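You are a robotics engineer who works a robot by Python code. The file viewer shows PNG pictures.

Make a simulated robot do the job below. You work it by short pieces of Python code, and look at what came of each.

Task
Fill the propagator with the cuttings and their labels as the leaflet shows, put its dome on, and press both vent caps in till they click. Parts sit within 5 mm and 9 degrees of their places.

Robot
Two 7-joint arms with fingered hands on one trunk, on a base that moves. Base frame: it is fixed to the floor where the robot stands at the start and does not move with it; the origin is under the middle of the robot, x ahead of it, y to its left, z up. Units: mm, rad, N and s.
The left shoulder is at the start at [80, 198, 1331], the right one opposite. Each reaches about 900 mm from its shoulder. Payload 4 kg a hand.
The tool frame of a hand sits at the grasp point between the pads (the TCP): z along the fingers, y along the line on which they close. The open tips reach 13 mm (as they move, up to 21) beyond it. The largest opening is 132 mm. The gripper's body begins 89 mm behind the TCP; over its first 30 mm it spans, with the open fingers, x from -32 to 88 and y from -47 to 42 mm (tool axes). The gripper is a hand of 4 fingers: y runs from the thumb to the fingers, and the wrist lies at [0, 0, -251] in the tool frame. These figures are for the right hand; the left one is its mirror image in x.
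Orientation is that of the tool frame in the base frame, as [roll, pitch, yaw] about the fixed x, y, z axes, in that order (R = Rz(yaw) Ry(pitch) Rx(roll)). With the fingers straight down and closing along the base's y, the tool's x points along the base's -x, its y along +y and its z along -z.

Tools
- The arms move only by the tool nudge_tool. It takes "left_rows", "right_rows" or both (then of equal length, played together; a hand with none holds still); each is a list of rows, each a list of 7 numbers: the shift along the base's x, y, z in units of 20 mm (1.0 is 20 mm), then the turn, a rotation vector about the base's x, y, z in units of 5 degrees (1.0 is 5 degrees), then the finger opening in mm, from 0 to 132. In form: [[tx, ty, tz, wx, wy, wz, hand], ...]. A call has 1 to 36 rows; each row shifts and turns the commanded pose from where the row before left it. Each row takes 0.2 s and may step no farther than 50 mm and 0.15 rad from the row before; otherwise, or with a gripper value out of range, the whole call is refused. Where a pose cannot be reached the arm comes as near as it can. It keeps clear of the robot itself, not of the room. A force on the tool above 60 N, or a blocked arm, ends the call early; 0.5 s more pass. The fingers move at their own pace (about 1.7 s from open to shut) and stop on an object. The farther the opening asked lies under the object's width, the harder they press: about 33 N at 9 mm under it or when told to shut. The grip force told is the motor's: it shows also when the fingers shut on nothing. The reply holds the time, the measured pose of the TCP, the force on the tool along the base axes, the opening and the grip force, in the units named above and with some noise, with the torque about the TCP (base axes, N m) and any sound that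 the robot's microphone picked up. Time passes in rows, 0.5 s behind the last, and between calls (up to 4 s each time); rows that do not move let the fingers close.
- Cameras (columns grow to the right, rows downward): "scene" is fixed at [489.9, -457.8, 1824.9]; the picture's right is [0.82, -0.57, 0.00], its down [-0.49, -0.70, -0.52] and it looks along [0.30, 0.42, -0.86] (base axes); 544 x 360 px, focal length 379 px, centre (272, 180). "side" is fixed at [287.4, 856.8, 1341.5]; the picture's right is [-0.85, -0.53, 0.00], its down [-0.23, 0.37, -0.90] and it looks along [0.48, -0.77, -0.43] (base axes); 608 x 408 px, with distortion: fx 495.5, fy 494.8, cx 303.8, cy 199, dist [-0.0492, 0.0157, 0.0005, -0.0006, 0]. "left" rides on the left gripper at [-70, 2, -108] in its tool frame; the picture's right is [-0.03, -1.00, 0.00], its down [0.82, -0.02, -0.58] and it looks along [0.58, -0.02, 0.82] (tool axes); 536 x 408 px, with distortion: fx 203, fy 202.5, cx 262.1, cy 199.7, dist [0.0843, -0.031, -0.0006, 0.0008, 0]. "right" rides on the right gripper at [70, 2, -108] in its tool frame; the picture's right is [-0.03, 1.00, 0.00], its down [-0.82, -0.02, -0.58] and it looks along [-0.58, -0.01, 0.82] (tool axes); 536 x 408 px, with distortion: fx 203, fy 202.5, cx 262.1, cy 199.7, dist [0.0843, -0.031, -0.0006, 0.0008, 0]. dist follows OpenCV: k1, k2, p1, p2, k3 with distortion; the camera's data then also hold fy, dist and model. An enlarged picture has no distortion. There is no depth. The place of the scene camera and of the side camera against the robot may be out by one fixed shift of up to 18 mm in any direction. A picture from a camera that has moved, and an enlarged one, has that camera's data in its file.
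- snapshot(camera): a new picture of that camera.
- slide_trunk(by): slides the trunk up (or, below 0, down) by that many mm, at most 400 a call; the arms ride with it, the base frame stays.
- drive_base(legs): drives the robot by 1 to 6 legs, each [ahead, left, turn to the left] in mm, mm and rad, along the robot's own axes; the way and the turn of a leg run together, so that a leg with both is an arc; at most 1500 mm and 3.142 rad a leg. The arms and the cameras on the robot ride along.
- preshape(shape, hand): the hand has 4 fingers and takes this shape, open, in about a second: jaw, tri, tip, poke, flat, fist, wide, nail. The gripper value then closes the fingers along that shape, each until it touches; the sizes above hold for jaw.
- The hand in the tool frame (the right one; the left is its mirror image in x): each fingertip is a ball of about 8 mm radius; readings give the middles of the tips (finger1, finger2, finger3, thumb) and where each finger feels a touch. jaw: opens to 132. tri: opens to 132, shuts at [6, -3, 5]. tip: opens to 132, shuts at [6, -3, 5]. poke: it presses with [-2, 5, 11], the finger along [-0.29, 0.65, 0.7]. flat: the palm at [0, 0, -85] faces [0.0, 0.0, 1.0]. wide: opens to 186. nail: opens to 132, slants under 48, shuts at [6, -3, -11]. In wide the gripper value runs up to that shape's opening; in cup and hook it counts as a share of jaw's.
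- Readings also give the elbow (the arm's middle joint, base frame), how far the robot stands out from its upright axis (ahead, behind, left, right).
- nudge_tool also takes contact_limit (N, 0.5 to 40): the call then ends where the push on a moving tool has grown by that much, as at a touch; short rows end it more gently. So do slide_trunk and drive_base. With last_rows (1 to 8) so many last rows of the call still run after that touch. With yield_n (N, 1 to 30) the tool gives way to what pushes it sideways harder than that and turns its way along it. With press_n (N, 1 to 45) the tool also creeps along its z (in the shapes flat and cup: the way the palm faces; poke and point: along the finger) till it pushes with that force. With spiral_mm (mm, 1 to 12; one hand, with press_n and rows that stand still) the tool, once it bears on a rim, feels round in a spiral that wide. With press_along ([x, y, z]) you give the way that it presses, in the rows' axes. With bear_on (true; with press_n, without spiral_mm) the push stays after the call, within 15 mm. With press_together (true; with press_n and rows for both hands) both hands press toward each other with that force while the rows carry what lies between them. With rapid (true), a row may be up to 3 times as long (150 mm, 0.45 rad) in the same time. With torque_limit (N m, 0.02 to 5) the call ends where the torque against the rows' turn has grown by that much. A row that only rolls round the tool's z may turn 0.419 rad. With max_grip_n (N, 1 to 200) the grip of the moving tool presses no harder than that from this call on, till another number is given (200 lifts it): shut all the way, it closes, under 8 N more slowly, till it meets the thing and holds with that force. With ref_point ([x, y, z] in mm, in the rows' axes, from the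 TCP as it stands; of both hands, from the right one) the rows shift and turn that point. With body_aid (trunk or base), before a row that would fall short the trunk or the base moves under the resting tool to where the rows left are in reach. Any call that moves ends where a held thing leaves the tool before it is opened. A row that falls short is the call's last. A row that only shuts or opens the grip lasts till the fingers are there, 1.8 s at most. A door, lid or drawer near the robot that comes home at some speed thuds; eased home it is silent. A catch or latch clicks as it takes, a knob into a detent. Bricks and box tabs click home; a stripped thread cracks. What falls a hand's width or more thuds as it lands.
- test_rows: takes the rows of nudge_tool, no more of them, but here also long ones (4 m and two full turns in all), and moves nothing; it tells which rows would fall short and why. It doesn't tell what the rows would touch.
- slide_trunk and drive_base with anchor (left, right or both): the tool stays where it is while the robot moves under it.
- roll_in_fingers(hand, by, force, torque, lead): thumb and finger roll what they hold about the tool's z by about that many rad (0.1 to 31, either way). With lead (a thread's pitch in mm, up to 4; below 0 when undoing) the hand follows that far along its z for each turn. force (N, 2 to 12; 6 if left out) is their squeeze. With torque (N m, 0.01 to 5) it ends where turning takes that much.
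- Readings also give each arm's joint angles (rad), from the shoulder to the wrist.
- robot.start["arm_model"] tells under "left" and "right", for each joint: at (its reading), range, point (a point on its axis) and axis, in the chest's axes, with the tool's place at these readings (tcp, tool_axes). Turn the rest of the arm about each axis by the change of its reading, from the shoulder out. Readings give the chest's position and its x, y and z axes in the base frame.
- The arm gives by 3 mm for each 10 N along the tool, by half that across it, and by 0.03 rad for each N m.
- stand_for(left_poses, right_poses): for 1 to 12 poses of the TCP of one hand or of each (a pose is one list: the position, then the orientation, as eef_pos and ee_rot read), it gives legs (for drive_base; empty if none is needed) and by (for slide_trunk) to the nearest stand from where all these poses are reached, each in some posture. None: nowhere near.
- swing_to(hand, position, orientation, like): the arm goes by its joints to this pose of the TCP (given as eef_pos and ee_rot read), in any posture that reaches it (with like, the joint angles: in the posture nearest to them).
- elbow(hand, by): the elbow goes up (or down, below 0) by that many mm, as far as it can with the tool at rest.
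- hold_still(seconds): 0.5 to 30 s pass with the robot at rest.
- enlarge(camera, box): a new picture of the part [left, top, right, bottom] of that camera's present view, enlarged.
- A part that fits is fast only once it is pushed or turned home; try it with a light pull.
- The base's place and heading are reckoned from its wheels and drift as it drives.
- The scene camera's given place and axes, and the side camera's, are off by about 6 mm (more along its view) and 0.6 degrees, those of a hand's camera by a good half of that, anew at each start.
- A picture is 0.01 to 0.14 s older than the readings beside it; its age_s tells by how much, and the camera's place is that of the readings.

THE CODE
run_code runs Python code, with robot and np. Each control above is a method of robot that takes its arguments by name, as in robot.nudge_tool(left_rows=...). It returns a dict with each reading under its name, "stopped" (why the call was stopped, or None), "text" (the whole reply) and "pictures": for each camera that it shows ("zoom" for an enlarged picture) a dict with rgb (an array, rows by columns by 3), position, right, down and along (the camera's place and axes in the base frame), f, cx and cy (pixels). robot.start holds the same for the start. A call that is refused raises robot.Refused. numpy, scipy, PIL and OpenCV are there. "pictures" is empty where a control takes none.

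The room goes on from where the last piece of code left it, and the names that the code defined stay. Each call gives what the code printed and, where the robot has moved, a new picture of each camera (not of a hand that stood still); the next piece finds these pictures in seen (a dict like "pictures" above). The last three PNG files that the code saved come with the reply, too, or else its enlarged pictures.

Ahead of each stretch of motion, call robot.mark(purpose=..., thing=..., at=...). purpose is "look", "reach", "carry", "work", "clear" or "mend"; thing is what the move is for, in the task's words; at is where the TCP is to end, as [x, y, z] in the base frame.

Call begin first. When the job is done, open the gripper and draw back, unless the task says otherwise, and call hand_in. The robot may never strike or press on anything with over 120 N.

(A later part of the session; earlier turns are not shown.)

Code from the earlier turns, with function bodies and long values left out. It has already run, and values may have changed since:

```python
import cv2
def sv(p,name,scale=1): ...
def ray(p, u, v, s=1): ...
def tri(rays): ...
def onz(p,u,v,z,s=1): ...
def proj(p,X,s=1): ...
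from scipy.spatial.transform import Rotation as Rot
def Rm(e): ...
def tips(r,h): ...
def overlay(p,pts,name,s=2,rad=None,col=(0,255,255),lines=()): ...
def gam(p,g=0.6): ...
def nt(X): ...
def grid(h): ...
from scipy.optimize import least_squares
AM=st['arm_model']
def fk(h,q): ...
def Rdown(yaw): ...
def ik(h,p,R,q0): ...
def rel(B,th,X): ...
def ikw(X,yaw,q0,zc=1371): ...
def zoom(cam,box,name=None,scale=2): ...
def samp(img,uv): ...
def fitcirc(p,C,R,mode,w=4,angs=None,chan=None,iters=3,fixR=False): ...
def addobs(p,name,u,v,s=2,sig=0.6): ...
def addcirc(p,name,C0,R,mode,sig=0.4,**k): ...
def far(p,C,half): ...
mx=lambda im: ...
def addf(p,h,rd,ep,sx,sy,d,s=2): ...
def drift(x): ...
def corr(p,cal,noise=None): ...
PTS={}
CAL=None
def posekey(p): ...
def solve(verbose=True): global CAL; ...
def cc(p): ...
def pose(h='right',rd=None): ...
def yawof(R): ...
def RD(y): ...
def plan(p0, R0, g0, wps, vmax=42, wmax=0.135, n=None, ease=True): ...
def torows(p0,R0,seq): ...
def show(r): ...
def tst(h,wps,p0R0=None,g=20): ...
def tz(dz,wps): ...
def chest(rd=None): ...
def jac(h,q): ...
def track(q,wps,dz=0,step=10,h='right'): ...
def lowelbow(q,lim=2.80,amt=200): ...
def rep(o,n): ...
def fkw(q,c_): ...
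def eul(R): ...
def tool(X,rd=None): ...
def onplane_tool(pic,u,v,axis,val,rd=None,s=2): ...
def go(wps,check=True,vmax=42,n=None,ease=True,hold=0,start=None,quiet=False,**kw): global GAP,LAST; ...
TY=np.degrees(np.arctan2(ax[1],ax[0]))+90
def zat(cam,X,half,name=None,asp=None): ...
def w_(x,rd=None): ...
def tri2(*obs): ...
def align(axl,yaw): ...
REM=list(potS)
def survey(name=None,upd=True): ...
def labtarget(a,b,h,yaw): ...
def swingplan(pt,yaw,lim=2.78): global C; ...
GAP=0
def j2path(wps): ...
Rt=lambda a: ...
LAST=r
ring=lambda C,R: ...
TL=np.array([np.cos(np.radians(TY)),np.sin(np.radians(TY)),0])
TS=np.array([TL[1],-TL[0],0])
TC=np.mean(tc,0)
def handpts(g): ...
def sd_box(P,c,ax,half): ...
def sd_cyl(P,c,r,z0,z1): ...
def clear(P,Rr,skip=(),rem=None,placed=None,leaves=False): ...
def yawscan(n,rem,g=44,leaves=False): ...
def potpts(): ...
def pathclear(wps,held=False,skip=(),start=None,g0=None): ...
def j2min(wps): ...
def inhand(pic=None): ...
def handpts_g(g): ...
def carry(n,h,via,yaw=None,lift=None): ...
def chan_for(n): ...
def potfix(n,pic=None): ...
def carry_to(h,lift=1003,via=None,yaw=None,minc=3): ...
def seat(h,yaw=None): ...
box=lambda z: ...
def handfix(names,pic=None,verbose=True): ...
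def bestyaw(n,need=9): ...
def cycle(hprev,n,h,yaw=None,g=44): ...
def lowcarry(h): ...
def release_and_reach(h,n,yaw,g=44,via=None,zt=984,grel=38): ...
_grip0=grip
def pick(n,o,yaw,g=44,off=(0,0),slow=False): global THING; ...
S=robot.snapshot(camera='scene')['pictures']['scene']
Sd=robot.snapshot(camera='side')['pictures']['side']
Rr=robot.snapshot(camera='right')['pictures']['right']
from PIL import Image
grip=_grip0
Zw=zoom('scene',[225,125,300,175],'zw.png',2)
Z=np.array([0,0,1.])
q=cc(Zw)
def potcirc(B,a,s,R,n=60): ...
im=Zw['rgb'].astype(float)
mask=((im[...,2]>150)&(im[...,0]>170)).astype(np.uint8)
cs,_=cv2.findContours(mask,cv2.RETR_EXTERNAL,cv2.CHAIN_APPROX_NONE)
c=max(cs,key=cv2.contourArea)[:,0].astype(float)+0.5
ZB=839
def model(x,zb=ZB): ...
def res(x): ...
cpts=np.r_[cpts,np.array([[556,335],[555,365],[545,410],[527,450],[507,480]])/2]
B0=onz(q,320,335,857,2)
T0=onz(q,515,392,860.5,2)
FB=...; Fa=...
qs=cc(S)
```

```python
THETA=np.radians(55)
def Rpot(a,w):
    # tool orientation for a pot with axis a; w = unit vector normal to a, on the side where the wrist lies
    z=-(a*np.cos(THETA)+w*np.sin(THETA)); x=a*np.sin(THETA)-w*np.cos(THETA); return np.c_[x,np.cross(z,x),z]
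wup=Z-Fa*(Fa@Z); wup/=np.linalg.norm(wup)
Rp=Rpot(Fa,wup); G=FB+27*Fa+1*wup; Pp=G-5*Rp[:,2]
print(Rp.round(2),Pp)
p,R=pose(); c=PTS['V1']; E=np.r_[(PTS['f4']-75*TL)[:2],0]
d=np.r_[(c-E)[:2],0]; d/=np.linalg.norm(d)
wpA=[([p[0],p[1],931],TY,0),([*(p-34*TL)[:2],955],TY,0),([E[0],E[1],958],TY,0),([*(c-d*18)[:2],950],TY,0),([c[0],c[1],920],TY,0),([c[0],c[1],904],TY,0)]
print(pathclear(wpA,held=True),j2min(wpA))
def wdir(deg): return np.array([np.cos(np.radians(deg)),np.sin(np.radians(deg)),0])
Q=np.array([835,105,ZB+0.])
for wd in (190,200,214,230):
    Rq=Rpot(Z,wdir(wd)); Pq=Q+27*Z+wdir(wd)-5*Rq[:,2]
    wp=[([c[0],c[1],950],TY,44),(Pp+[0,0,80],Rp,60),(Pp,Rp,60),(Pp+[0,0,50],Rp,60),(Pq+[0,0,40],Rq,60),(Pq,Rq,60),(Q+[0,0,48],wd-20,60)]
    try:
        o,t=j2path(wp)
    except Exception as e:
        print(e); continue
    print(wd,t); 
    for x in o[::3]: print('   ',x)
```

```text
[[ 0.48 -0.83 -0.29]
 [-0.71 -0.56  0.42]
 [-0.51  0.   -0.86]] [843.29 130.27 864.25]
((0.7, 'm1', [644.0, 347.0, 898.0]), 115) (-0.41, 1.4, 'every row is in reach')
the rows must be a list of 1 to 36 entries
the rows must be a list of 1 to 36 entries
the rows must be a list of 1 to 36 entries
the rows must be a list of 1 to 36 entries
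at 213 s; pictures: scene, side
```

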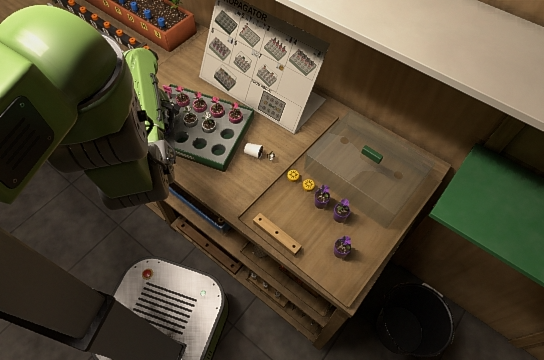

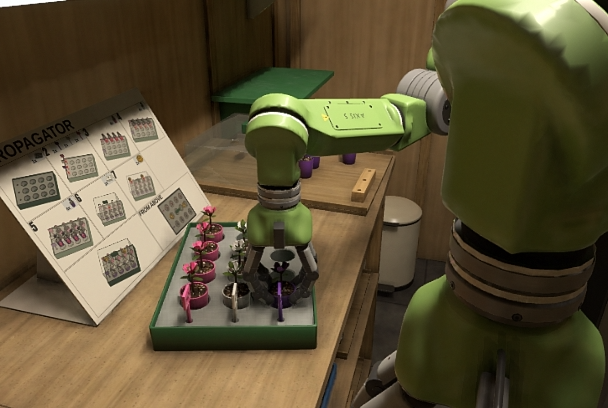

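```python
def jtrace(wps,q=None,start=None):
    p0,R0=start or pose(); W=[(np.array(p,float),RD(y) if np.isscalar(y) else y,g) for p,y,g in wps]
    q=np.array(LAST['right_joint angles']) if q is None else q; c,C=chest(); lo,hi=np.array(AM['right']['range']).T
    X0,_,_,_=jac('right',np.array(LAST['right_joint angles'])); dp=X0-C.T@(pose()[0]-c); out=[]
    for p1,R1,g in W:
        rv=Rot.from_matrix(R1@R0.T).as_rotvec(); n=int(max(np.linalg.norm(p1-p0)/12,np.linalg.norm(rv)/0.04))+2
        for f in np.linspace(0,1,n)[1:]:
            pt=C.T@(p0+(p1-p0)*f-c)+dp; Rt=C.T@Rot.from_rotvec(rv*f).as_matrix()@R0
            for it in range(2):
                X,Rc,J,P=jac('right',q); e=np.r_[(pt-X)/1000,Rot.from_matrix(Rt@Rc.T).as_rotvec()]
                q=np.clip(q+J.T@np.linalg.solve(J@J.T+1e-5*np.eye(6),e),lo,hi)
        out.append((p1.round(0).tolist(),q.round(2).tolist(),round(float(np.linalg.norm(pt-jac('right',q)[0])),1),(c+C@P[3]).round(0).tolist())); p0,R0=p1,R1
    rows=torows(*(start or pose()),W)
    return out,robot.test_rows(right_rows=rows)['text'][:400]
for wd in (190,214,230):
    Rq=Rpot(Z,wdir(wd)); Pq=Q+27*Z+wdir(wd)-5*Rq[:,2]
    wp=[([c[0],c[1],920],TY,44),(Pp+[0,0,80],Rp,60),(Pp,Rp,60),(Pq+[0,0,40],Rq,60),(Pq,Rq,60),(Q+[0,0,48],wd-20,60),([*PTS['m4'][:2],931],TY,0)]
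    o,t=jtrace(wp); print(wd,t)
    for x in o: print('   ',x)
```

```text
190 right hand would fall short: row 3 (row 3: joint 5 at its end (1 is at the shoulder); short by 4.0 mm and 0.0 rad; another posture of the arm reaches the last pose; with body_aid the robot looks for a place from which the rows are in reach)
right fingertips at the last pose, as now bent (base frame): [[796.0, 202.0, 927.0], [775.0, 232.0, 927.0], [806.0, 253.0, 927.0], [826.0, 222.0, 927.0]]
    ([828.0, -42.0, 920.0], [0.57, -0.34, 0.7, 1.47, 2.29, 2.31, -1.38], 0.0, [522.0, -63.0, 1129.0])
    ([843.0, 130.0, 944.0], [0.44, 0.04, 0.54, 1.16, 2.7, 2.48, -1.22], 0.0, [612.0, -39.0, 1145.0])
    ([843.0, 130.0, 864.0], [0.44, 0.15, 0.33, 1.04, 2.86, 2.13, -1.1], 10.5, [616.0, -38.0, 1134.0])
    ([830.0, 104.0, 909.0], [-0.12, -0.56, 0.25, 1.79, 2.19, 0.87, -0.86], 0.0, [407.0, -139.0, 1119.0])
    ([830.0, 104.0, 869.0], [-0.12, -0.49, 0.18, 1.68, 2.12, 0.77, -0.7], 0.0, [413.0, -133.0, 1114.0])
    ([835.0, 105.0, 887.0], [0.19, -0.13, 0.54, 1.31, 2.4, 2.15, -1.69], 0.0, [556.0, -30.0, 1127.0])
    ([803.0, 227.0, 931.0], [-0.11, 0.05, 0.49, 1.3, 2.29, 2.32, -0.7], 0.0, [577.0, 20.0, 1139.0])
214 right hand would fall short: row 3, 4, 5, 6 (row 3: joint 5 at its end (1 is at the shoulder); short by 4.0 mm and 0.0 rad; another posture of the arm reaches the last pose; with body_aid the robot looks for a place from which the rows are in reach)
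right fingertips at the last pose, as now bent (base frame): [[796.0, 202.0, 927.0], [775.0, 232.0, 927.0], [806.0, 253.0, 927.0], [826.0, 222.0, 927.
    ([828.0, -42.0, 920.0], [0.57, -0.34, 0.7, 1.47, 2.29, 2.31, -1.38], 0.0, [522.0, -63.0, 1129.0])
    ([843.0, 130.0, 944.0], [0.44, 0.04, 0.54, 1.16, 2.7, 2.48, -1.22], 0.0, [612.0, -39.0, 1145.0])
    ([843.0, 130.0, 864.0], [0.44, 0.15, 0.33, 1.04, 2.86, 2.13, -1.1], 10.5, [616.0, -38.0, 1134.0])
    ([831.0, 102.0, 909.0], [0.35, -0.55, 0.13, 1.95, 2.86, 0.75, -2.31], 76.4, [366.0, -99.0, 1121.0])
    ([831.0, 102.0, 869.0], [0.36, -0.48, 0.05, 1.86, 2.86, 0.64, -2.36], 81.5, [375.0, -97.0, 1115.0])
    ([835.0, 105.0, 887.0], [0.19, 0.02, 0.24, 1.52, 2.35, 2.23, -2.16], 0.0, [557.0, -30.0, 1111.0])
    ([803.0, 227.0, 931.0], [-0.11, 0.2, 0.18, 1.51, 2.23, 2.41, -0.76], 0.0, [579.0, 22.0, 1125.0])
230 right hand would fall short: row 3, 4, 5, 6 (row 3: joint 5 at its end (1 is at the shoulder); short by 4.0 mm and 0.0 rad; another posture of the arm reaches the last pose; with body_aid the robot looks for a place from which the rows are in reach)
right fingertips at the last pose, as now bent (base frame): [[796.0, 202.0, 927.0], [775.0, 232.0, 927.0], [806.0, 253.0, 927.0], [826.0, 222.0, 927.
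    ([828.0, -42.0, 920.0], [0.57, -0.34, 0.7, 1.47, 2.29, 2.31, -1.38], 0.0, [522.0, -63.0, 1129.0])
    ([843.0, 130.0, 944.0], [0.44, 0.04, 0.54, 1.16, 2.7, 2.48, -1.22], 0.0, [612.0, -39.0, 1145.0])
    ([843.0, 130.0, 864.0], [0.44, 0.15, 0.33, 1.04, 2.86, 2.13, -1.1], 10.5, [616.0, -38.0, 1134.0])
    ([832.0, 101.0, 909.0], [0.68, -0.36, -0.1, 2.16, 2.86, 1.34, -3.0], 159.5, [382.0, -61.0, 1109.0])
    ([832.0, 101.0, 869.0], [0.69, -0.32, -0.17, 2.08, 2.86, 1.23, -3.0], 171.4, [384.0, -60.0, 1108.0])
    ([835.0, 105.0, 887.0], [0.19, 0.19, -0.11, 1.72, 2.32, 2.28, -2.47], 0.0, [558.0, -29.0, 1103.0])
    ([803.0, 227.0, 931.0], [-0.11, 0.34, -0.11, 1.67, 2.2, 2.45, -0.79], 0.0, [580.0, 23.0, 1119.0])
at 213 s; pictures: scene, side
```

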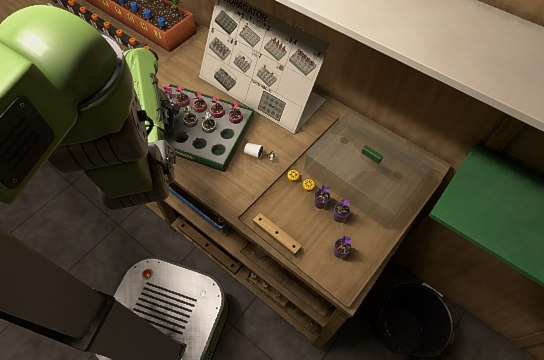

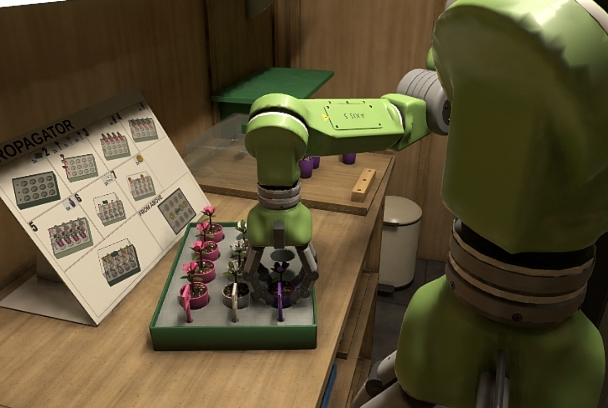

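```python
def release(g,tries=1):
    r=grip(g)
    T=np.array(r['right_fingertips'])
    assert 'right_touch' not in r['text'] and np.abs(T[:,1]).min()>=g/2+8-2.5, 'not free'
    return r
robot.mark(purpose='mend',thing='purple cutting',at=[c[0],c[1],897])
r=go(wpA); assert not r['stopped']
r=go([([c[0],c[1],893],TY,0)],vmax=4,ease=False,contact_limit=3)
```

```text
stop None t 217.3 pos [828.2 -41.5 905.5] yaw 123.8 tilt [-0.01 -0.15] F [0.5, 0.2, -1.1] T [-0.01, 0.01, 0.03] gap 21.7 6.5
    right_fingertips: [[17.5, 19.0, 5.0], [-18.2, 19.0, 3.8], [-17.9, -17.5, 3.9], [19.0, -16.8, 5.5]]
    right_touch: [[14.4, 14.7, 3.7], [-14.9, 15.3, 3.8], [-15.0, -14.0, 4.4], [16.0, -11.6, 5.1]]
    right_joint angles: [0.567, -0.344, 0.705, 1.417, 2.347, 2.227, -1.311]
    right joints allow a turn about the tool's z of: [4.363, -1.745]
    stops so far: 1
   err [-0.05  0.87  1.5 ] 15 rows
stop stopped in row 4 (right hand): the force on the tool changed by as much as was asked; the commanded pose now lies on the row's line, as far along as the tool got t 218.8 pos [826.3 -41.1 896.7] yaw 123.8 tilt [0.11 0.21] F [-0.4, -0.5, -0.8] T [0.05, -0.01, 0.04] gap 21.3 8.5
    right_fingertips: [[17.5, 19.0, 5.0], [-18.2, 19.0, 3.8], [-17.9, -17.5, 3.9], [18.9, -16.1, 4.4]]
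    right_touch: [[15.0, 14.7, 4.9], [-14.7, 14.6, 4.6], [-15.0, -13.9, 3.8], [15.0, -12.5, 4.2]]
    right_joint angles: [0.572, -0.337, 0.679, 1.415, 2.379, 2.185, -1.29]
    right joints allow a turn about the tool's z of: [4.363, -1.745]
    stops so far: 1
    stopped in row 4 (right hand): the force on the tool changed by as much as was asked; the commanded pose now lies on the row's line, as far along as the tool got
   err [-1.95  1.27  3.7 ] 4 rows
at 219 s; pictures: scene, right, side
```

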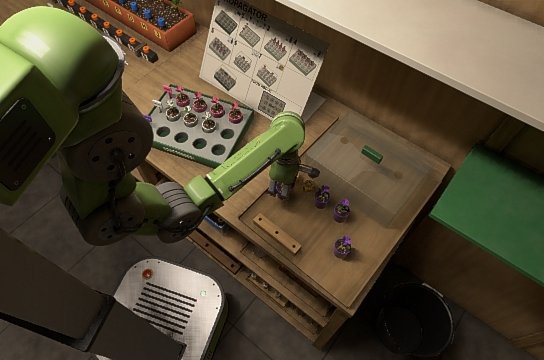

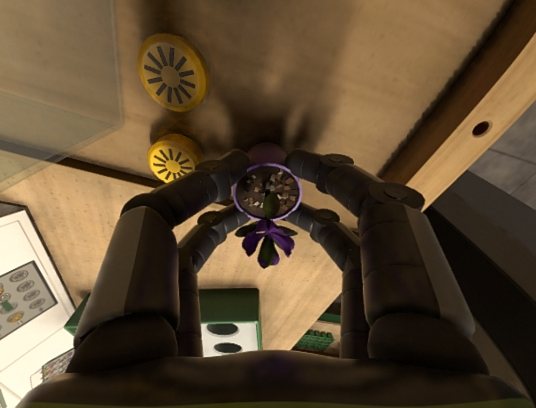

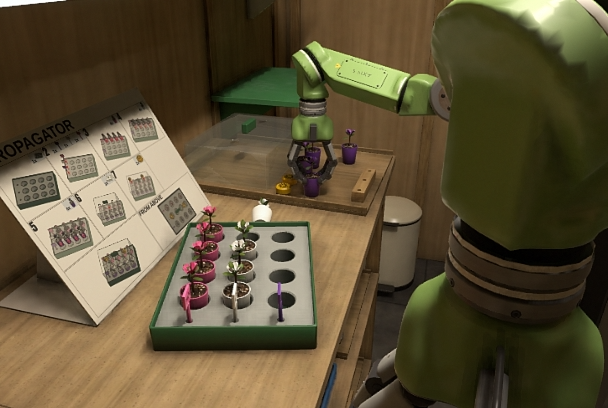

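```python
Zs=zat('side',FB+30*Fa,45); qd=cc(Zs)
overlay(qd,[FB,FB+47*Fa,FB+94*Fa],'zs.png',lines=[potcirc(FB,Fa,0,18),potcirc(FB,Fa,47,21.5)])
p,R=pose()
for th in (55,58,60,62):
    THETA=np.radians(th); Rp=Rpot(Fa,wup); G=FB+27*Fa+1*wup; Pp=G-5*Rp[:,2]
    wp=[([p[0],p[1],925],TY,44),([p[0]-8,p[1]+40,958],TY,50),(Pp-Rp[:,2]*75,Rp,62),(Pp,Rp,62)]
    o,t=j2path(wp); print(th,t[:200]); print('  ',jtrace(wp)[0][-1])
```

```text
55 right hand would fall short: row 12 (row 12: joint 5 at its end (1 is at the shoulder); short by 4.0 mm and 0.0 rad; another posture of the arm reaches the last pose; with body_aid the robot looks for
   ([843.0, 130.0, 864.0], [0.44, 0.14, 0.36, 1.0, 2.86, 2.12, -1.1], 12.4, [618.0, -37.0, 1136.0])
58 every row is in reach
   ([843.0, 130.0, 864.0], [0.41, 0.11, 0.39, 1.03, 2.86, 2.11, -1.06], 3.3, [612.0, -35.0, 1135.0])
60 every row is in reach
   ([843.0, 131.0, 864.0], [0.39, 0.1, 0.4, 1.05, 2.85, 2.1, -1.04], 0.0, [608.0, -33.0, 1134.0])
62 every row is in reach
   ([843.0, 131.0, 865.0], [0.37, 0.08, 0.4, 1.08, 2.82, 2.09, -1.02], 0.0, [604.0, -32.0, 1133.0])
at 219 s; pictures: scene, side, zs.png
```

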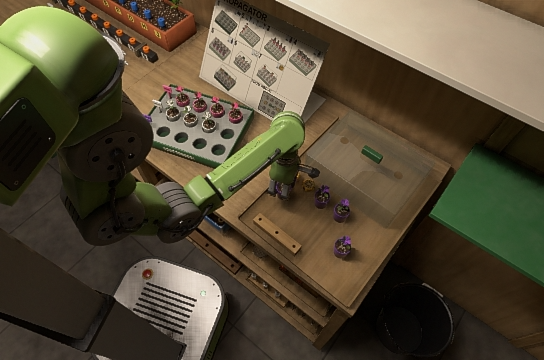

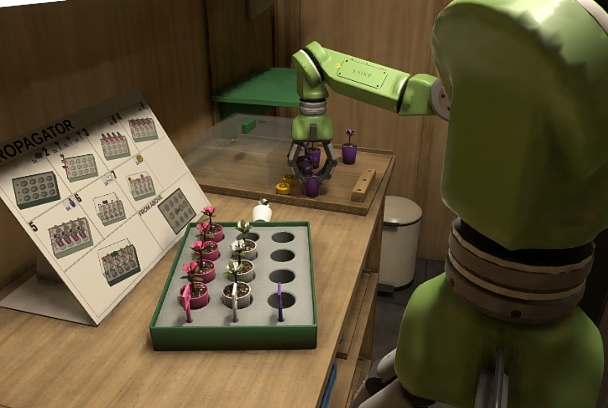

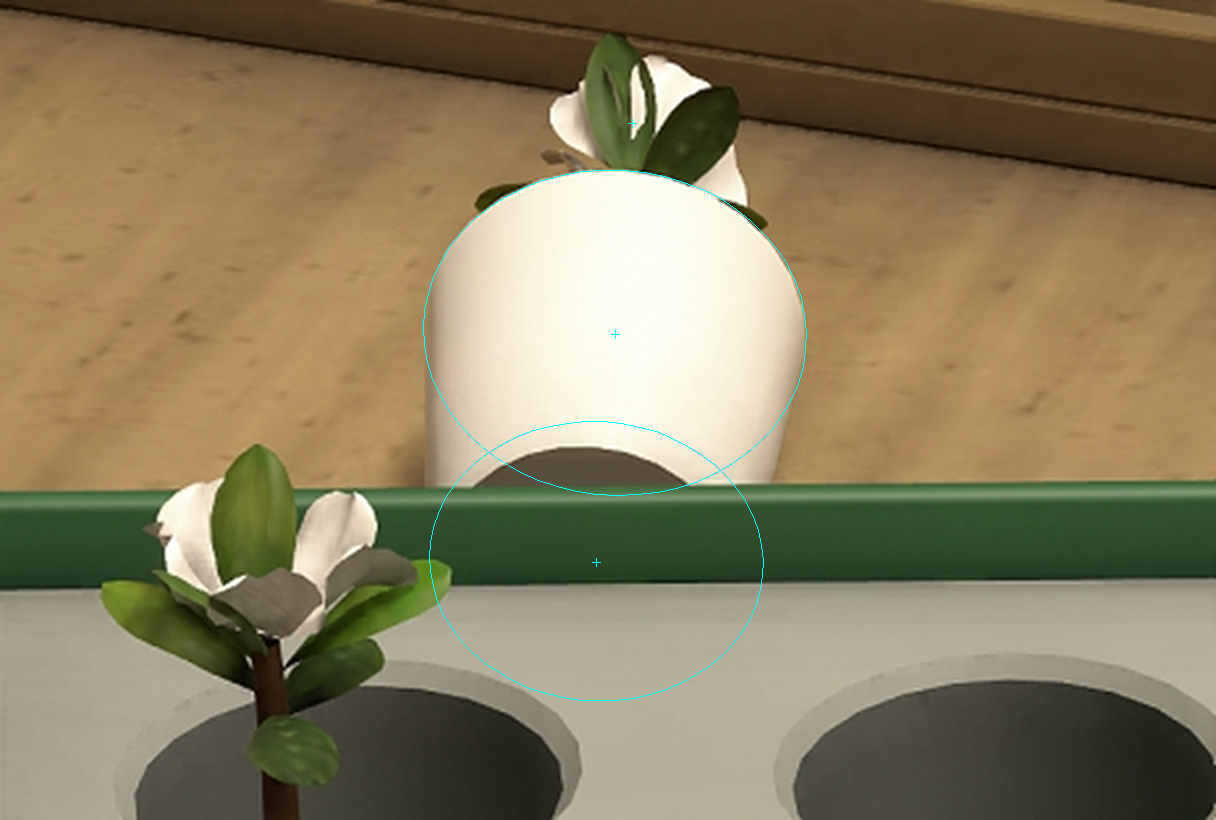

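```python
Trim=FB+47*Fa; al=np.radians(3.4); an=np.radians(-57.6)
Fa=np.array([np.cos(an)*np.cos(al),np.sin(an)*np.cos(al),np.sin(al)]); FB=Trim-47*Fa
wup=Z-Fa*(Fa@Z); wup/=np.linalg.norm(wup)
THETA=np.radians(59); Rp=Rpot(Fa,wup); G=FB+27*Fa+0.7*wup; Pp=G-5*Rp[:,2]
p,R=pose(); PTS['V1']=np.r_[inhand()[0][:2]*0,0] if False else np.r_[w_([0.5,0,0])[:2],896.3]
if 'V1' not in REM: REM.append('V1')
wp=[([p[0],p[1],930],TY,44),([*(p+TL*28)[:2],962],TY,48),(Pp-Rp[:,2]*88+[-8,-12,8],Rot.from_rotvec(Rot.from_matrix(Rp@R.T).as_rotvec()*0.8).as_matrix()@R,60),(Pp-Rp[:,2]*42,Rp,62)]
a=pathclear(wp,g0=44,skip=('V1',)); a2=pathclear(wp,g0=44); print(a,a2); b=j2min(wp+[(Pp,Rp,62)]); print(b)
assert a[0][0]>5 and a2[0][0]>-1 and 'every' in b[2]
robot.mark(purpose='mend',thing='white cutting',at=Pp.tolist())
release(44)
r=go(wp); assert not r['stopped']
Zh=zoom('right',[170,90,360,240]); qh=cc(Zh)
overlay(qh,[FB,FB+47*Fa,FB+94*Fa],'zh.png',lines=[potcirc(FB,Fa,3,19),potcirc(FB,Fa,47,21.5)])
```

```text
((14.6, 'dome', [854.0, 114.0, 902.0]), 51) ((4.9, 'V1', [826.0, -41.0, 901.0]), 51)
(-0.46, 1.42, 'every row is in reach')
stop None t 220.0 pos [826.8 -41.4 895.5] yaw 123.8 tilt [0.2  0.27] F [0.7, -0.5, 0.3] T [-0.01, -0.01, -0.01] gap 45.3 0.1
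    right_mean force: [-0.09, 0.18, 0.06]
    right_fingertips: [[18.7, 31.8, 4.2], [-18.9, 32.5, 5.4], [-17.6, -31.8, 4.4], [17.9, -30.3, 5.5]]
    right_joint angles: [0.572, -0.339, 0.679, 1.417, 2.379, 2.187, -1.292]
    right joints allow a turn about the tool's z of: [4.363, -1.745]
    stops so far: 1
stop None t 222.0 pos [853.3 111.9 899.7] yaw 122.9 tilt [-14.79  22.07] F [0.0, 0.6, -0.4] T [0.03, 0.02, 0.0] gap 60.7 0.1
    right_fingertips: [[17.3, 37.8, 4.8], [-17.8, 39.7, 5.5], [-18.6, -38.6, 5.2], [17.8, -37.7, 4.9]]
    right_joint angles: [0.454, 0.08, 0.475, 1.084, 2.768, 2.283, -1.145]
    right joints allow a turn about the tool's z of: [4.189, -1.92]
    stops so far: 1
   err [-0.71 -2.4  -1.9 ] 8 rows
at 222 s; pictures: scene, right, side, zh.png
```

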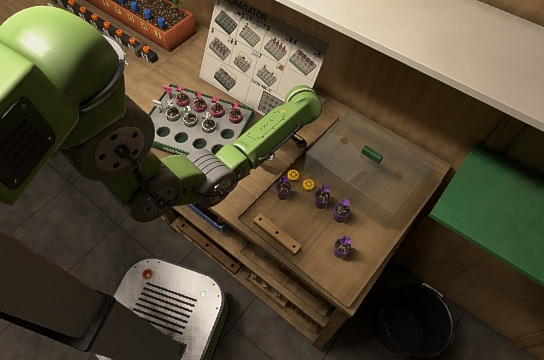

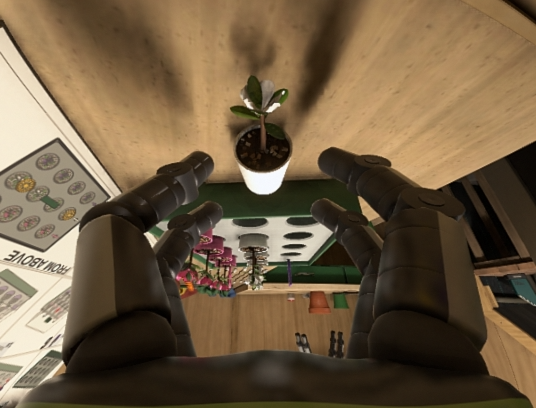

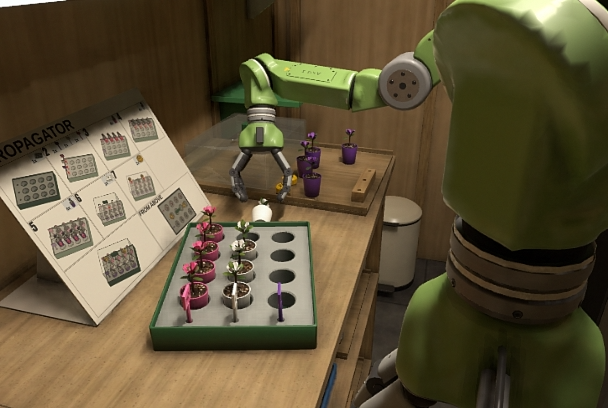

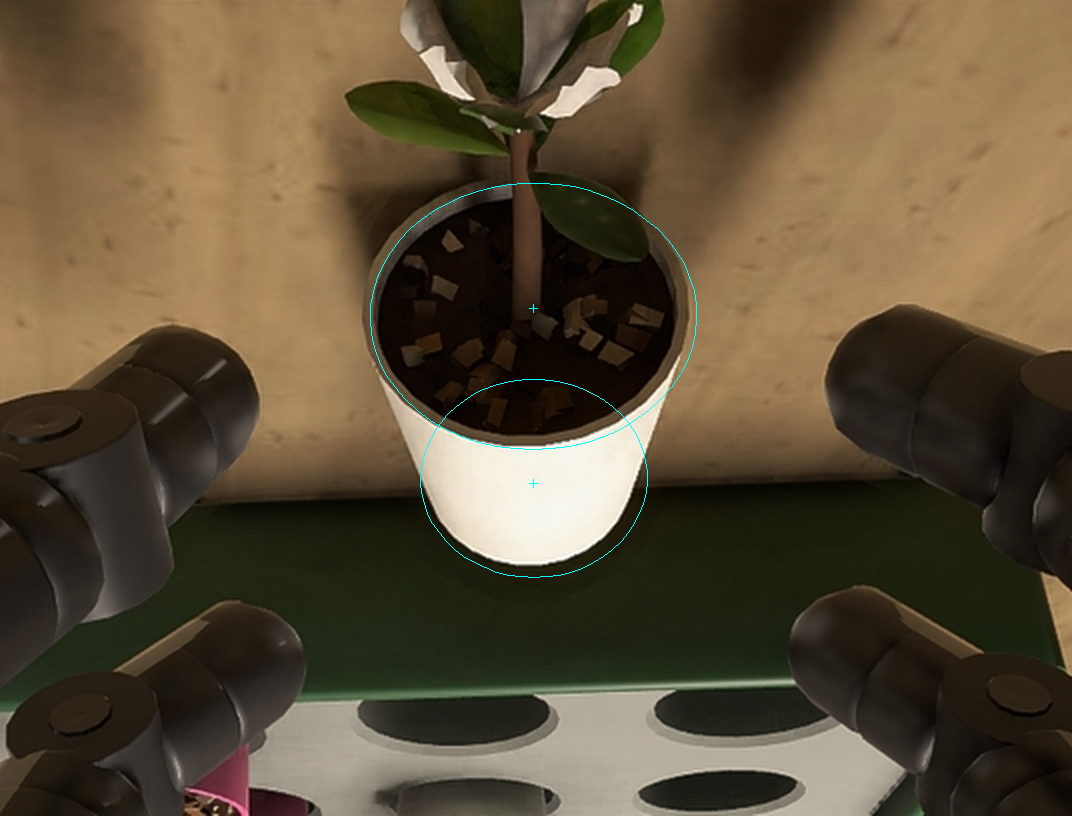

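```python
Pp2=Pp-0.8*Rp[:,1]+[0,0,0.3]
r=go([(Pp2-Rp[:,2]*14,Rp,60),(Pp2,Rp,58)],vmax=14,contact_limit=3)
assert not r['stopped'] and 'right_touch' not in r['text']
r=grip(0,max_grip_n=9)
Zh=zoom('right',[170,90,360,240],'zh.png'); Zs=zat('side',FB+30*Fa+[0,0,10],60,'zs.png')
```

```text
stop None t 224.4 pos [845.9 132.9 868.2] yaw 122.3 tilt [-14.11  22.5 ] F [0.1, 0.7, 0.4] T [-0.01, -0.01, -0.03] gap 58.1 0.0
    right_fingertips: [[18.2, 37.3, 5.1], [-18.1, 37.2, 5.4], [-17.7, -36.5, 5.5], [17.7, -37.6, 5.1]]
    right_joint angles: [0.41, 0.112, 0.368, 1.075, 2.878, 2.112, -1.031]
    right joints allow a turn about the tool's z of: [4.014, -1.92]
    stops so far: 1
   err [1.64 1.74 3.52] 5 rows
stop None t 226.1 pos [846.  132.9 868.3] yaw 122.3 tilt [-14.2   22.63] F [0.6, -0.5, -0.5] T [0.01, 0.0, -0.01] gap 34.6 9.2
    right_mean force: [0.0, -0.14, -0.02]
    right_fingertips: [[17.7, 28.6, 5.2], [-18.6, 21.7, 4.3], [-17.4, -19.5, 5.6], [17.5, -26.0, 4.8]]
    right_touch: [[17.3, 22.2, 3.3], [-15.8, 15.5, 7.8], [-15.6, -15.4, 9.5], [18.1, -18.5, 4.1]]
    right_joint angles: [0.41, 0.112, 0.368, 1.075, 2.88, 2.112, -1.031]
    right joints allow a turn about the tool's z of: [4.014, -1.92]
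    stops so far: 1
at 226 s; pictures: scene, right, side, zh.png, zs.png
```

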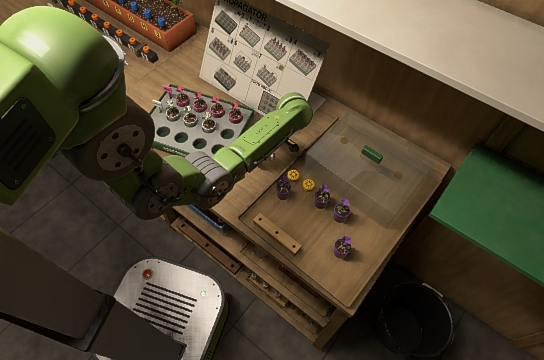

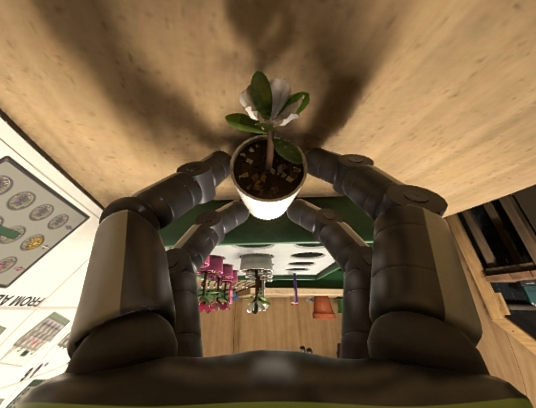

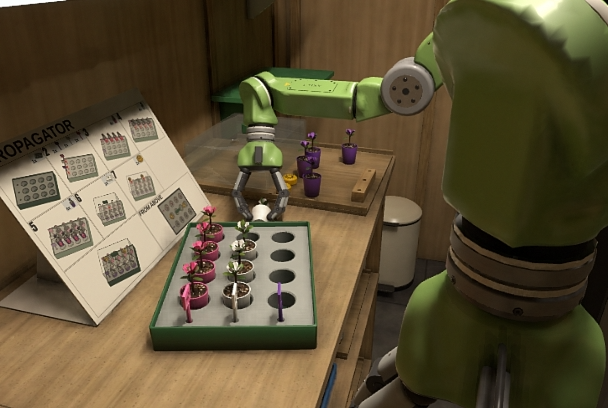

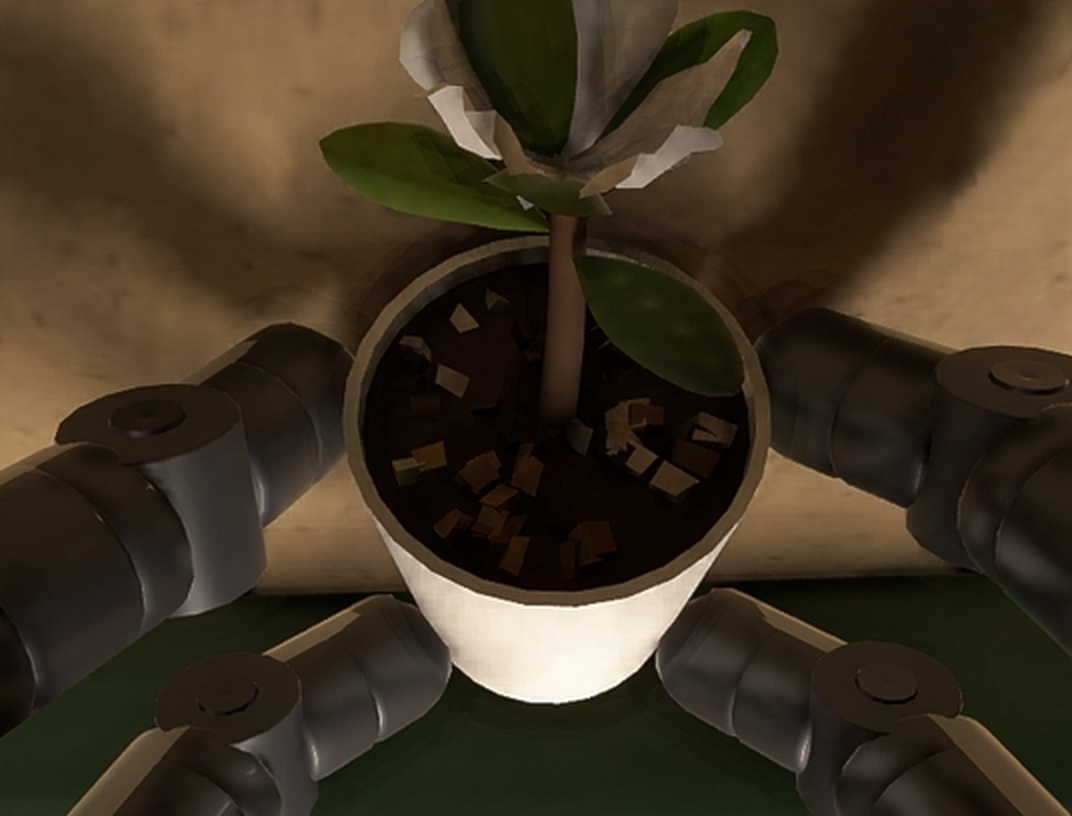

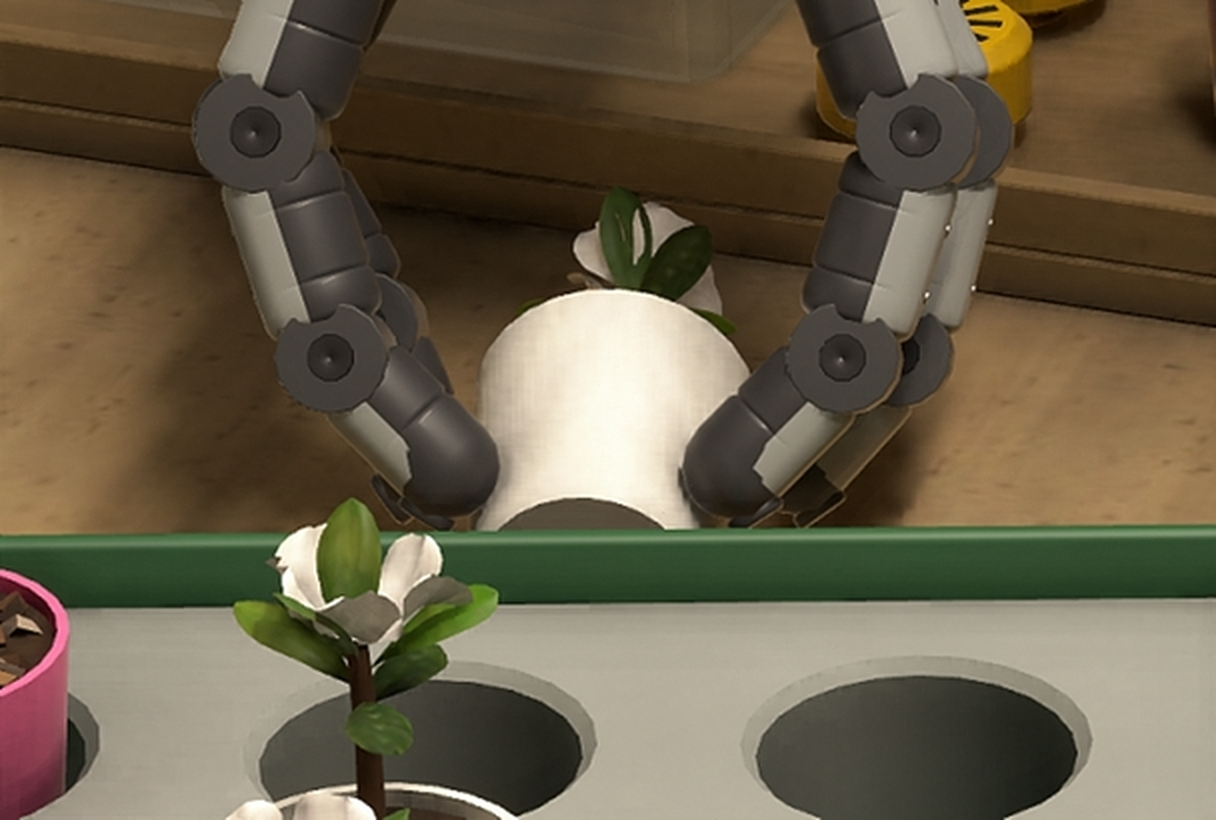

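```python
def toolcam(pic):
    q=corr(pic,CAL); p,R=pose(); t=dict(q); t['position']=R.T@(q['position']-p)
    for k in('right','down','along'): t[k]=R.T@q[k]
    return t
def circ(Cn,a,R_,n=90):
    e1=np.cross(a,[0.3,0.1,0.9]); e1/=np.linalg.norm(e1); e2=np.cross(a,e1); t=np.linspace(0,2*np.pi,n); return Cn+R_*(np.cos(t)[:,None]*e1+np.sin(t)[:,None]*e2)
def fitpot(cams,x0,prior=0.02):
    # cams: list of (cam, rim px list, outline px list) in 2x px; x=(rim centre, two axis angles) in the cams' frame
    ax=lambda x: np.array([np.sin(x[3])*np.cos(x[4]),np.sin(x[4]),-np.cos(x[3])*np.cos(x[4])])
    def dist(P,pts): 
        out=[]
        for u in pts:
            A,B=P[:-1],P[1:]; f=np.clip(((u-A)*(B-A)).sum(1)/np.maximum(((B-A)**2).sum(1),1e-9),0,1); out.append(np.linalg.norm(A+(B-A)*f[:,None]-u,axis=1).min())
        return out
    def res(x):
        a=ax(x); o=[]
        for t,rim,outl in cams:
            P=proj(t,circ(x[:3],a,21.5),2); Bq=proj(t,circ(x[:3]-44*a,a,18.3),2); A=np.r_[P,Bq]; h=A[cv2.convexHull(A.astype(np.float32),returnPoints=False)[:,0]]; h=np.r_[h,h[:1]]
            o+=dist(P,np.array(rim,float)) if len(rim) else []; o+=dist(h,np.array(outl,float)) if len(outl) else []
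        return np.r_[o,prior*(x-x0)]
    s=least_squares(res,x0,x_scale=[1,1,1,.02,.02]); return s.x,ax(s.x),np.abs(s.fun).max()
t=toolcam(Zh); ts=toolcam(Zs); p,R=pose(); a0=R.T@Fa; x0=np.r_[tool(Trim)[0],np.arctan2(a0[0],-a0[2]),np.arcsin(a0[1])]
x,at,e=fitpot([(t,[(345,410),(375,325),(450,258),(535,237),(680,272),(750,345),(771,430),(742,520),(660,586),(560,606),(440,570),(372,505)],[(556,704),(490,690),(620,690),(425,610),(700,590)]),(ts,[(612,290),(520,313),(700,311),(482,372),(747,366)],[])],x0)
print(x0,np.degrees(x0[3:])); print(x,np.degrees(x[3:]),e)
overlay(t,[x[:3],x[:3]+30*at],'zh.png',lines=[circ(x[:3],at,21.5),circ(x[:3]-44*at,at,18.3)])
for tp in LAST['right_fingertips']:
    v=np.array(tp)-(x[:3]-47*at); print('tip s',round(v@at,1),'r',np.linalg.norm(v-(v@at)*at).round(1))
```

```text
[19.79  3.17 -1.55  1.03 -0.  ] [58.81 -0.14]
[20.54  1.42 -2.05  1.    0.01] [57.44  0.42] 9.685161838430645
tip s 40.9 r 27.6
tip s 10.7 r 25.9
tip s 10.8 r 24.9
tip s 40.5 r 27.7
at 226 s; pictures: zh.png
```

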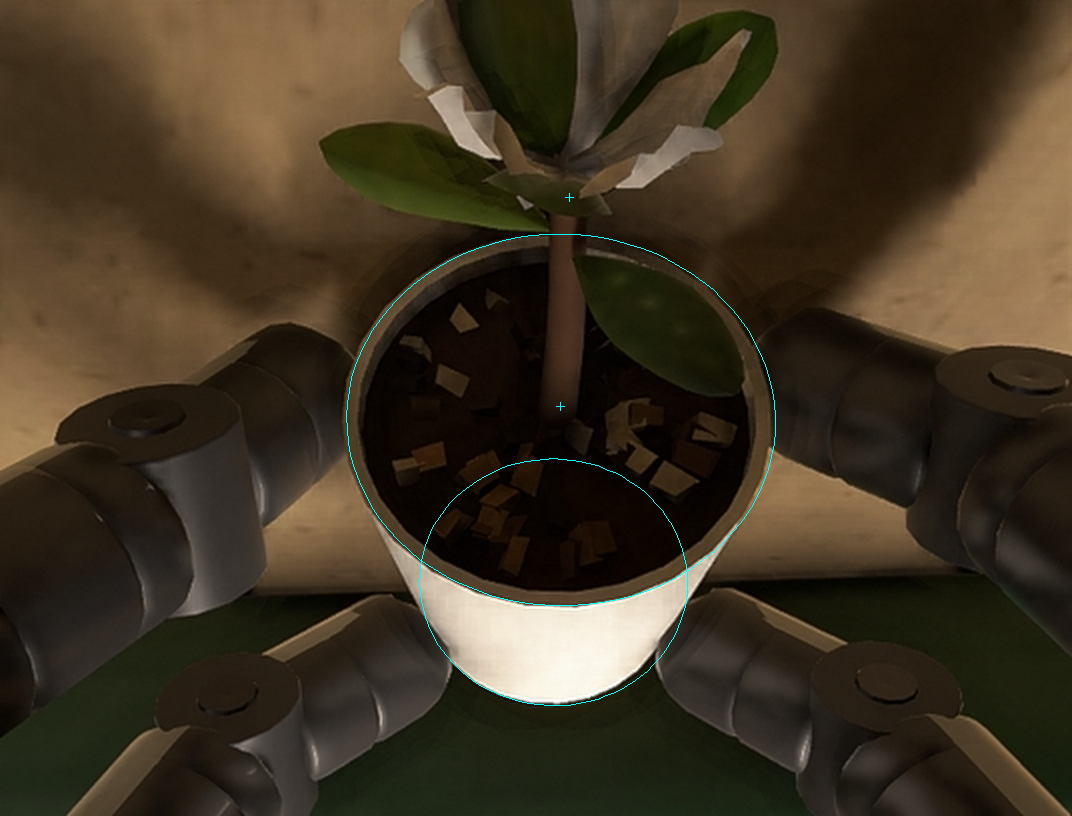

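```python
PX,PA=x[:3].copy(),at.copy()
def upright(wd,Q,PX,PA):
    w=np.array([0,0,-1.]); w=w-PA*(w@PA); w/=np.linalg.norm(w)       # tool frame: toward the wrist, normal to the pot's axis
    R=np.c_[Z,wdir(wd),np.cross(Z,wdir(wd))]@np.c_[PA,w,np.cross(PA,w)].T
    return np.array([Q[0],Q[1],ZB])-R@(PX-47*PA),R
def slerp(Ra,Rb,f): return Rot.from_rotvec(Rot.from_matrix(Rb@Ra.T).as_rotvec()*f).as_matrix()@Ra
def lowest(wps,g=34):
    p0,R0=pose(); seq=plan(p0,R0,GAP,[(np.array(p,float),R,g_) for p,R,g_ in wps],n=60,ease=False); H,Rr=handpts(g)
    Pp_=np.r_[circ(PX,PA,21.5,16),circ(PX-47*PA,PA,18,16),circ(PX+42*PA,PA,16,8)]; lo=[];cl=(99,'')
    for p,R,_ in seq:
        W=p+np.r_[H,Pp_]@R.T; rr=np.r_[Rr,np.zeros(len(Pp_))]; lo.append((W[:,2]-rr).min()-ZB); cl=min(cl,clear(W,rr))
    return np.round(lo[::6],0),cl
p,R=pose()
for Q in ((850,115),(870,110),(880,125)):
  for wd in (180,190,200):
    Pq,Rq=upright(wd,Q,PX,PA)
    wp=[(p+[2,-3,28],slerp(R,Rq,0.06),0),((p+Pq)/2+[0,0,52],slerp(R,Rq,0.55),0),(Pq+[0,0,24],Rq,0)]
    o,tx=j2path(wp+[(Pq,Rq,0)]); print(Q,wd,tx[:60],o[-1],min(k[2] for k in o),lowest(wp+[(Pq,Rq,0)])[1],len(o))
print(lowest(wp))
```

```text
(850, 115) 180 every row is in reach ([841.0, 116.0, 868.0], -0.27, -0.4, 1.05, -0.47) -0.46 (np.float64(-6.77619802486346), 'rim-1') 16
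(850, 115) 190 every row is in reach ([841.0, 115.0, 868.0], -0.14, -0.46, 0.75, -0.61) -0.52 (np.float64(-0.5423688907067863), 'rim-1') 16
(850, 115) 200 every row is in reach ([841.0, 113.0, 868.0], 0.04, -0.49, 0.45, -1.03) -0.56 (np.float64(5.666146409624215), 'rim-1') 17
(870, 110) 180 every row is in reach ([861.0, 111.0, 868.0], -0.19, -0.37, 0.97, -0.51) -0.43 (np.float64(2.559962576038096), 'rim-1') 16
(870, 110) 190 every row is in reach ([861.0, 110.0, 868.0], -0.05, -0.42, 0.68, -0.69) -0.49 (np.float64(14.764705515684234), 'rim-1') 16
(870, 110) 200 every row is in reach ([861.0, 108.0, 868.0], 0.12, -0.46, 0.42, -1.21) -0.52 (np.float64(20.973220816015232), 'rim-1') 17
(880, 125) 180 every row is in reach ([871.0, 126.0, 868.0], -0.2, -0.32, 0.99, -0.52) -0.38 (np.float64(-4.310223236284301), 'rim-1') 16
(880, 125) 190 every row is in reach ([871.0, 125.0, 868.0], -0.08, -0.37, 0.71, -0.69) -0.44 (np.float64(7.89451971953897), 'rim-1') 16
(880, 125) 200 every row is in reach ([871.0, 123.0, 868.0], 0.08, -0.41, 0.46, -1.15) -0.48 (np.float64(14.103035019869967), 'rim-1') 17
(array([ 9., 30., 35., 39., 41., 42., 42., 39., 35., 30.]), (np.float64(18.11317571647436), 'rim-1'))
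at 226 s; pictures: scene, side
```

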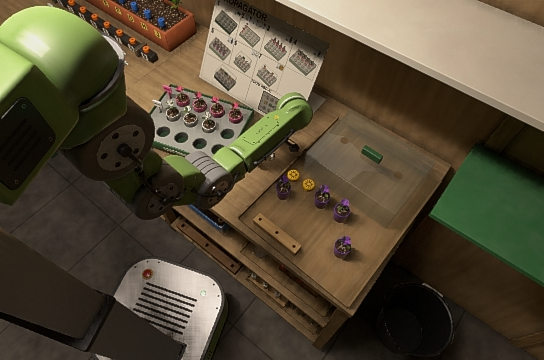

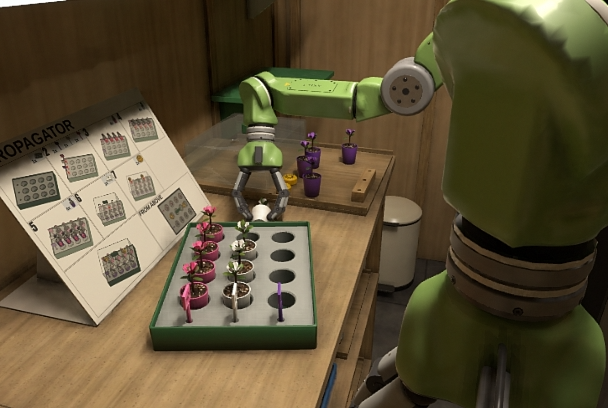

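```python
Q=np.array([870,110.]); WD=190; Pq,Rq=upright(WD,Q,PX,PA); T0=np.array(LAST['right_fingertips'])
robot.mark(purpose='mend',thing='white cutting',at=Pq.tolist())
r=go([(p+[2,-3,24],slerp(R,Rq,0.04),0)],vmax=9)
dT=np.abs(np.array(r['right_fingertips'])-T0).max(); print('tips moved',dT)
if not r['stopped'] and dT<2.6:
    r=go([((p+Pq)/2+[0,0,50],slerp(R,Rq,0.55),0),(Pq+[0,0,20],Rq,0)])
Zh=zoom('right',[170,90,360,240]); t=toolcam(Zh)
overlay(t,[PX,PX+30*PA],'zh.png',lines=[circ(PX,PA,21.5),circ(PX-44*PA,PA,18.3)])
Zs=zat('side',w_(PX),70); ts=toolcam(Zs); overlay(ts,[PX,PX+30*PA],'zs.png',lines=[circ(PX,PA,21.5),circ(PX-44*PA,PA,18.3)])
```

```text
stop None t 227.6 pos [848.  128.8 893.4] yaw 124.7 tilt [-12.15  20.91] F [-0.7, 0.4, -0.6] T [-0.02, 0.0, 0.02] gap 30.7 3.1
    right_fingertips: [[18.7, 26.7, 3.8], [-18.4, 13.8, 2.5], [-18.1, -12.9, 2.8], [18.1, -24.5, 3.2]]
    right_touch: [[16.3, 18.3, 2.9], -, -, [17.6, -21.5, 3.6]]
    right_joint angles: [0.396, 0.051, 0.445, 1.154, 2.793, 2.197, -1.091]
    right joints allow a turn about the tool's z of: [4.014, -1.92]
    stops so far: 1
   err [ 0.  -1.1  1.1] 5 rows
tips moved 7.899999999999999
at 228 s; pictures: scene, right, side, zh.png, zs.png
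```

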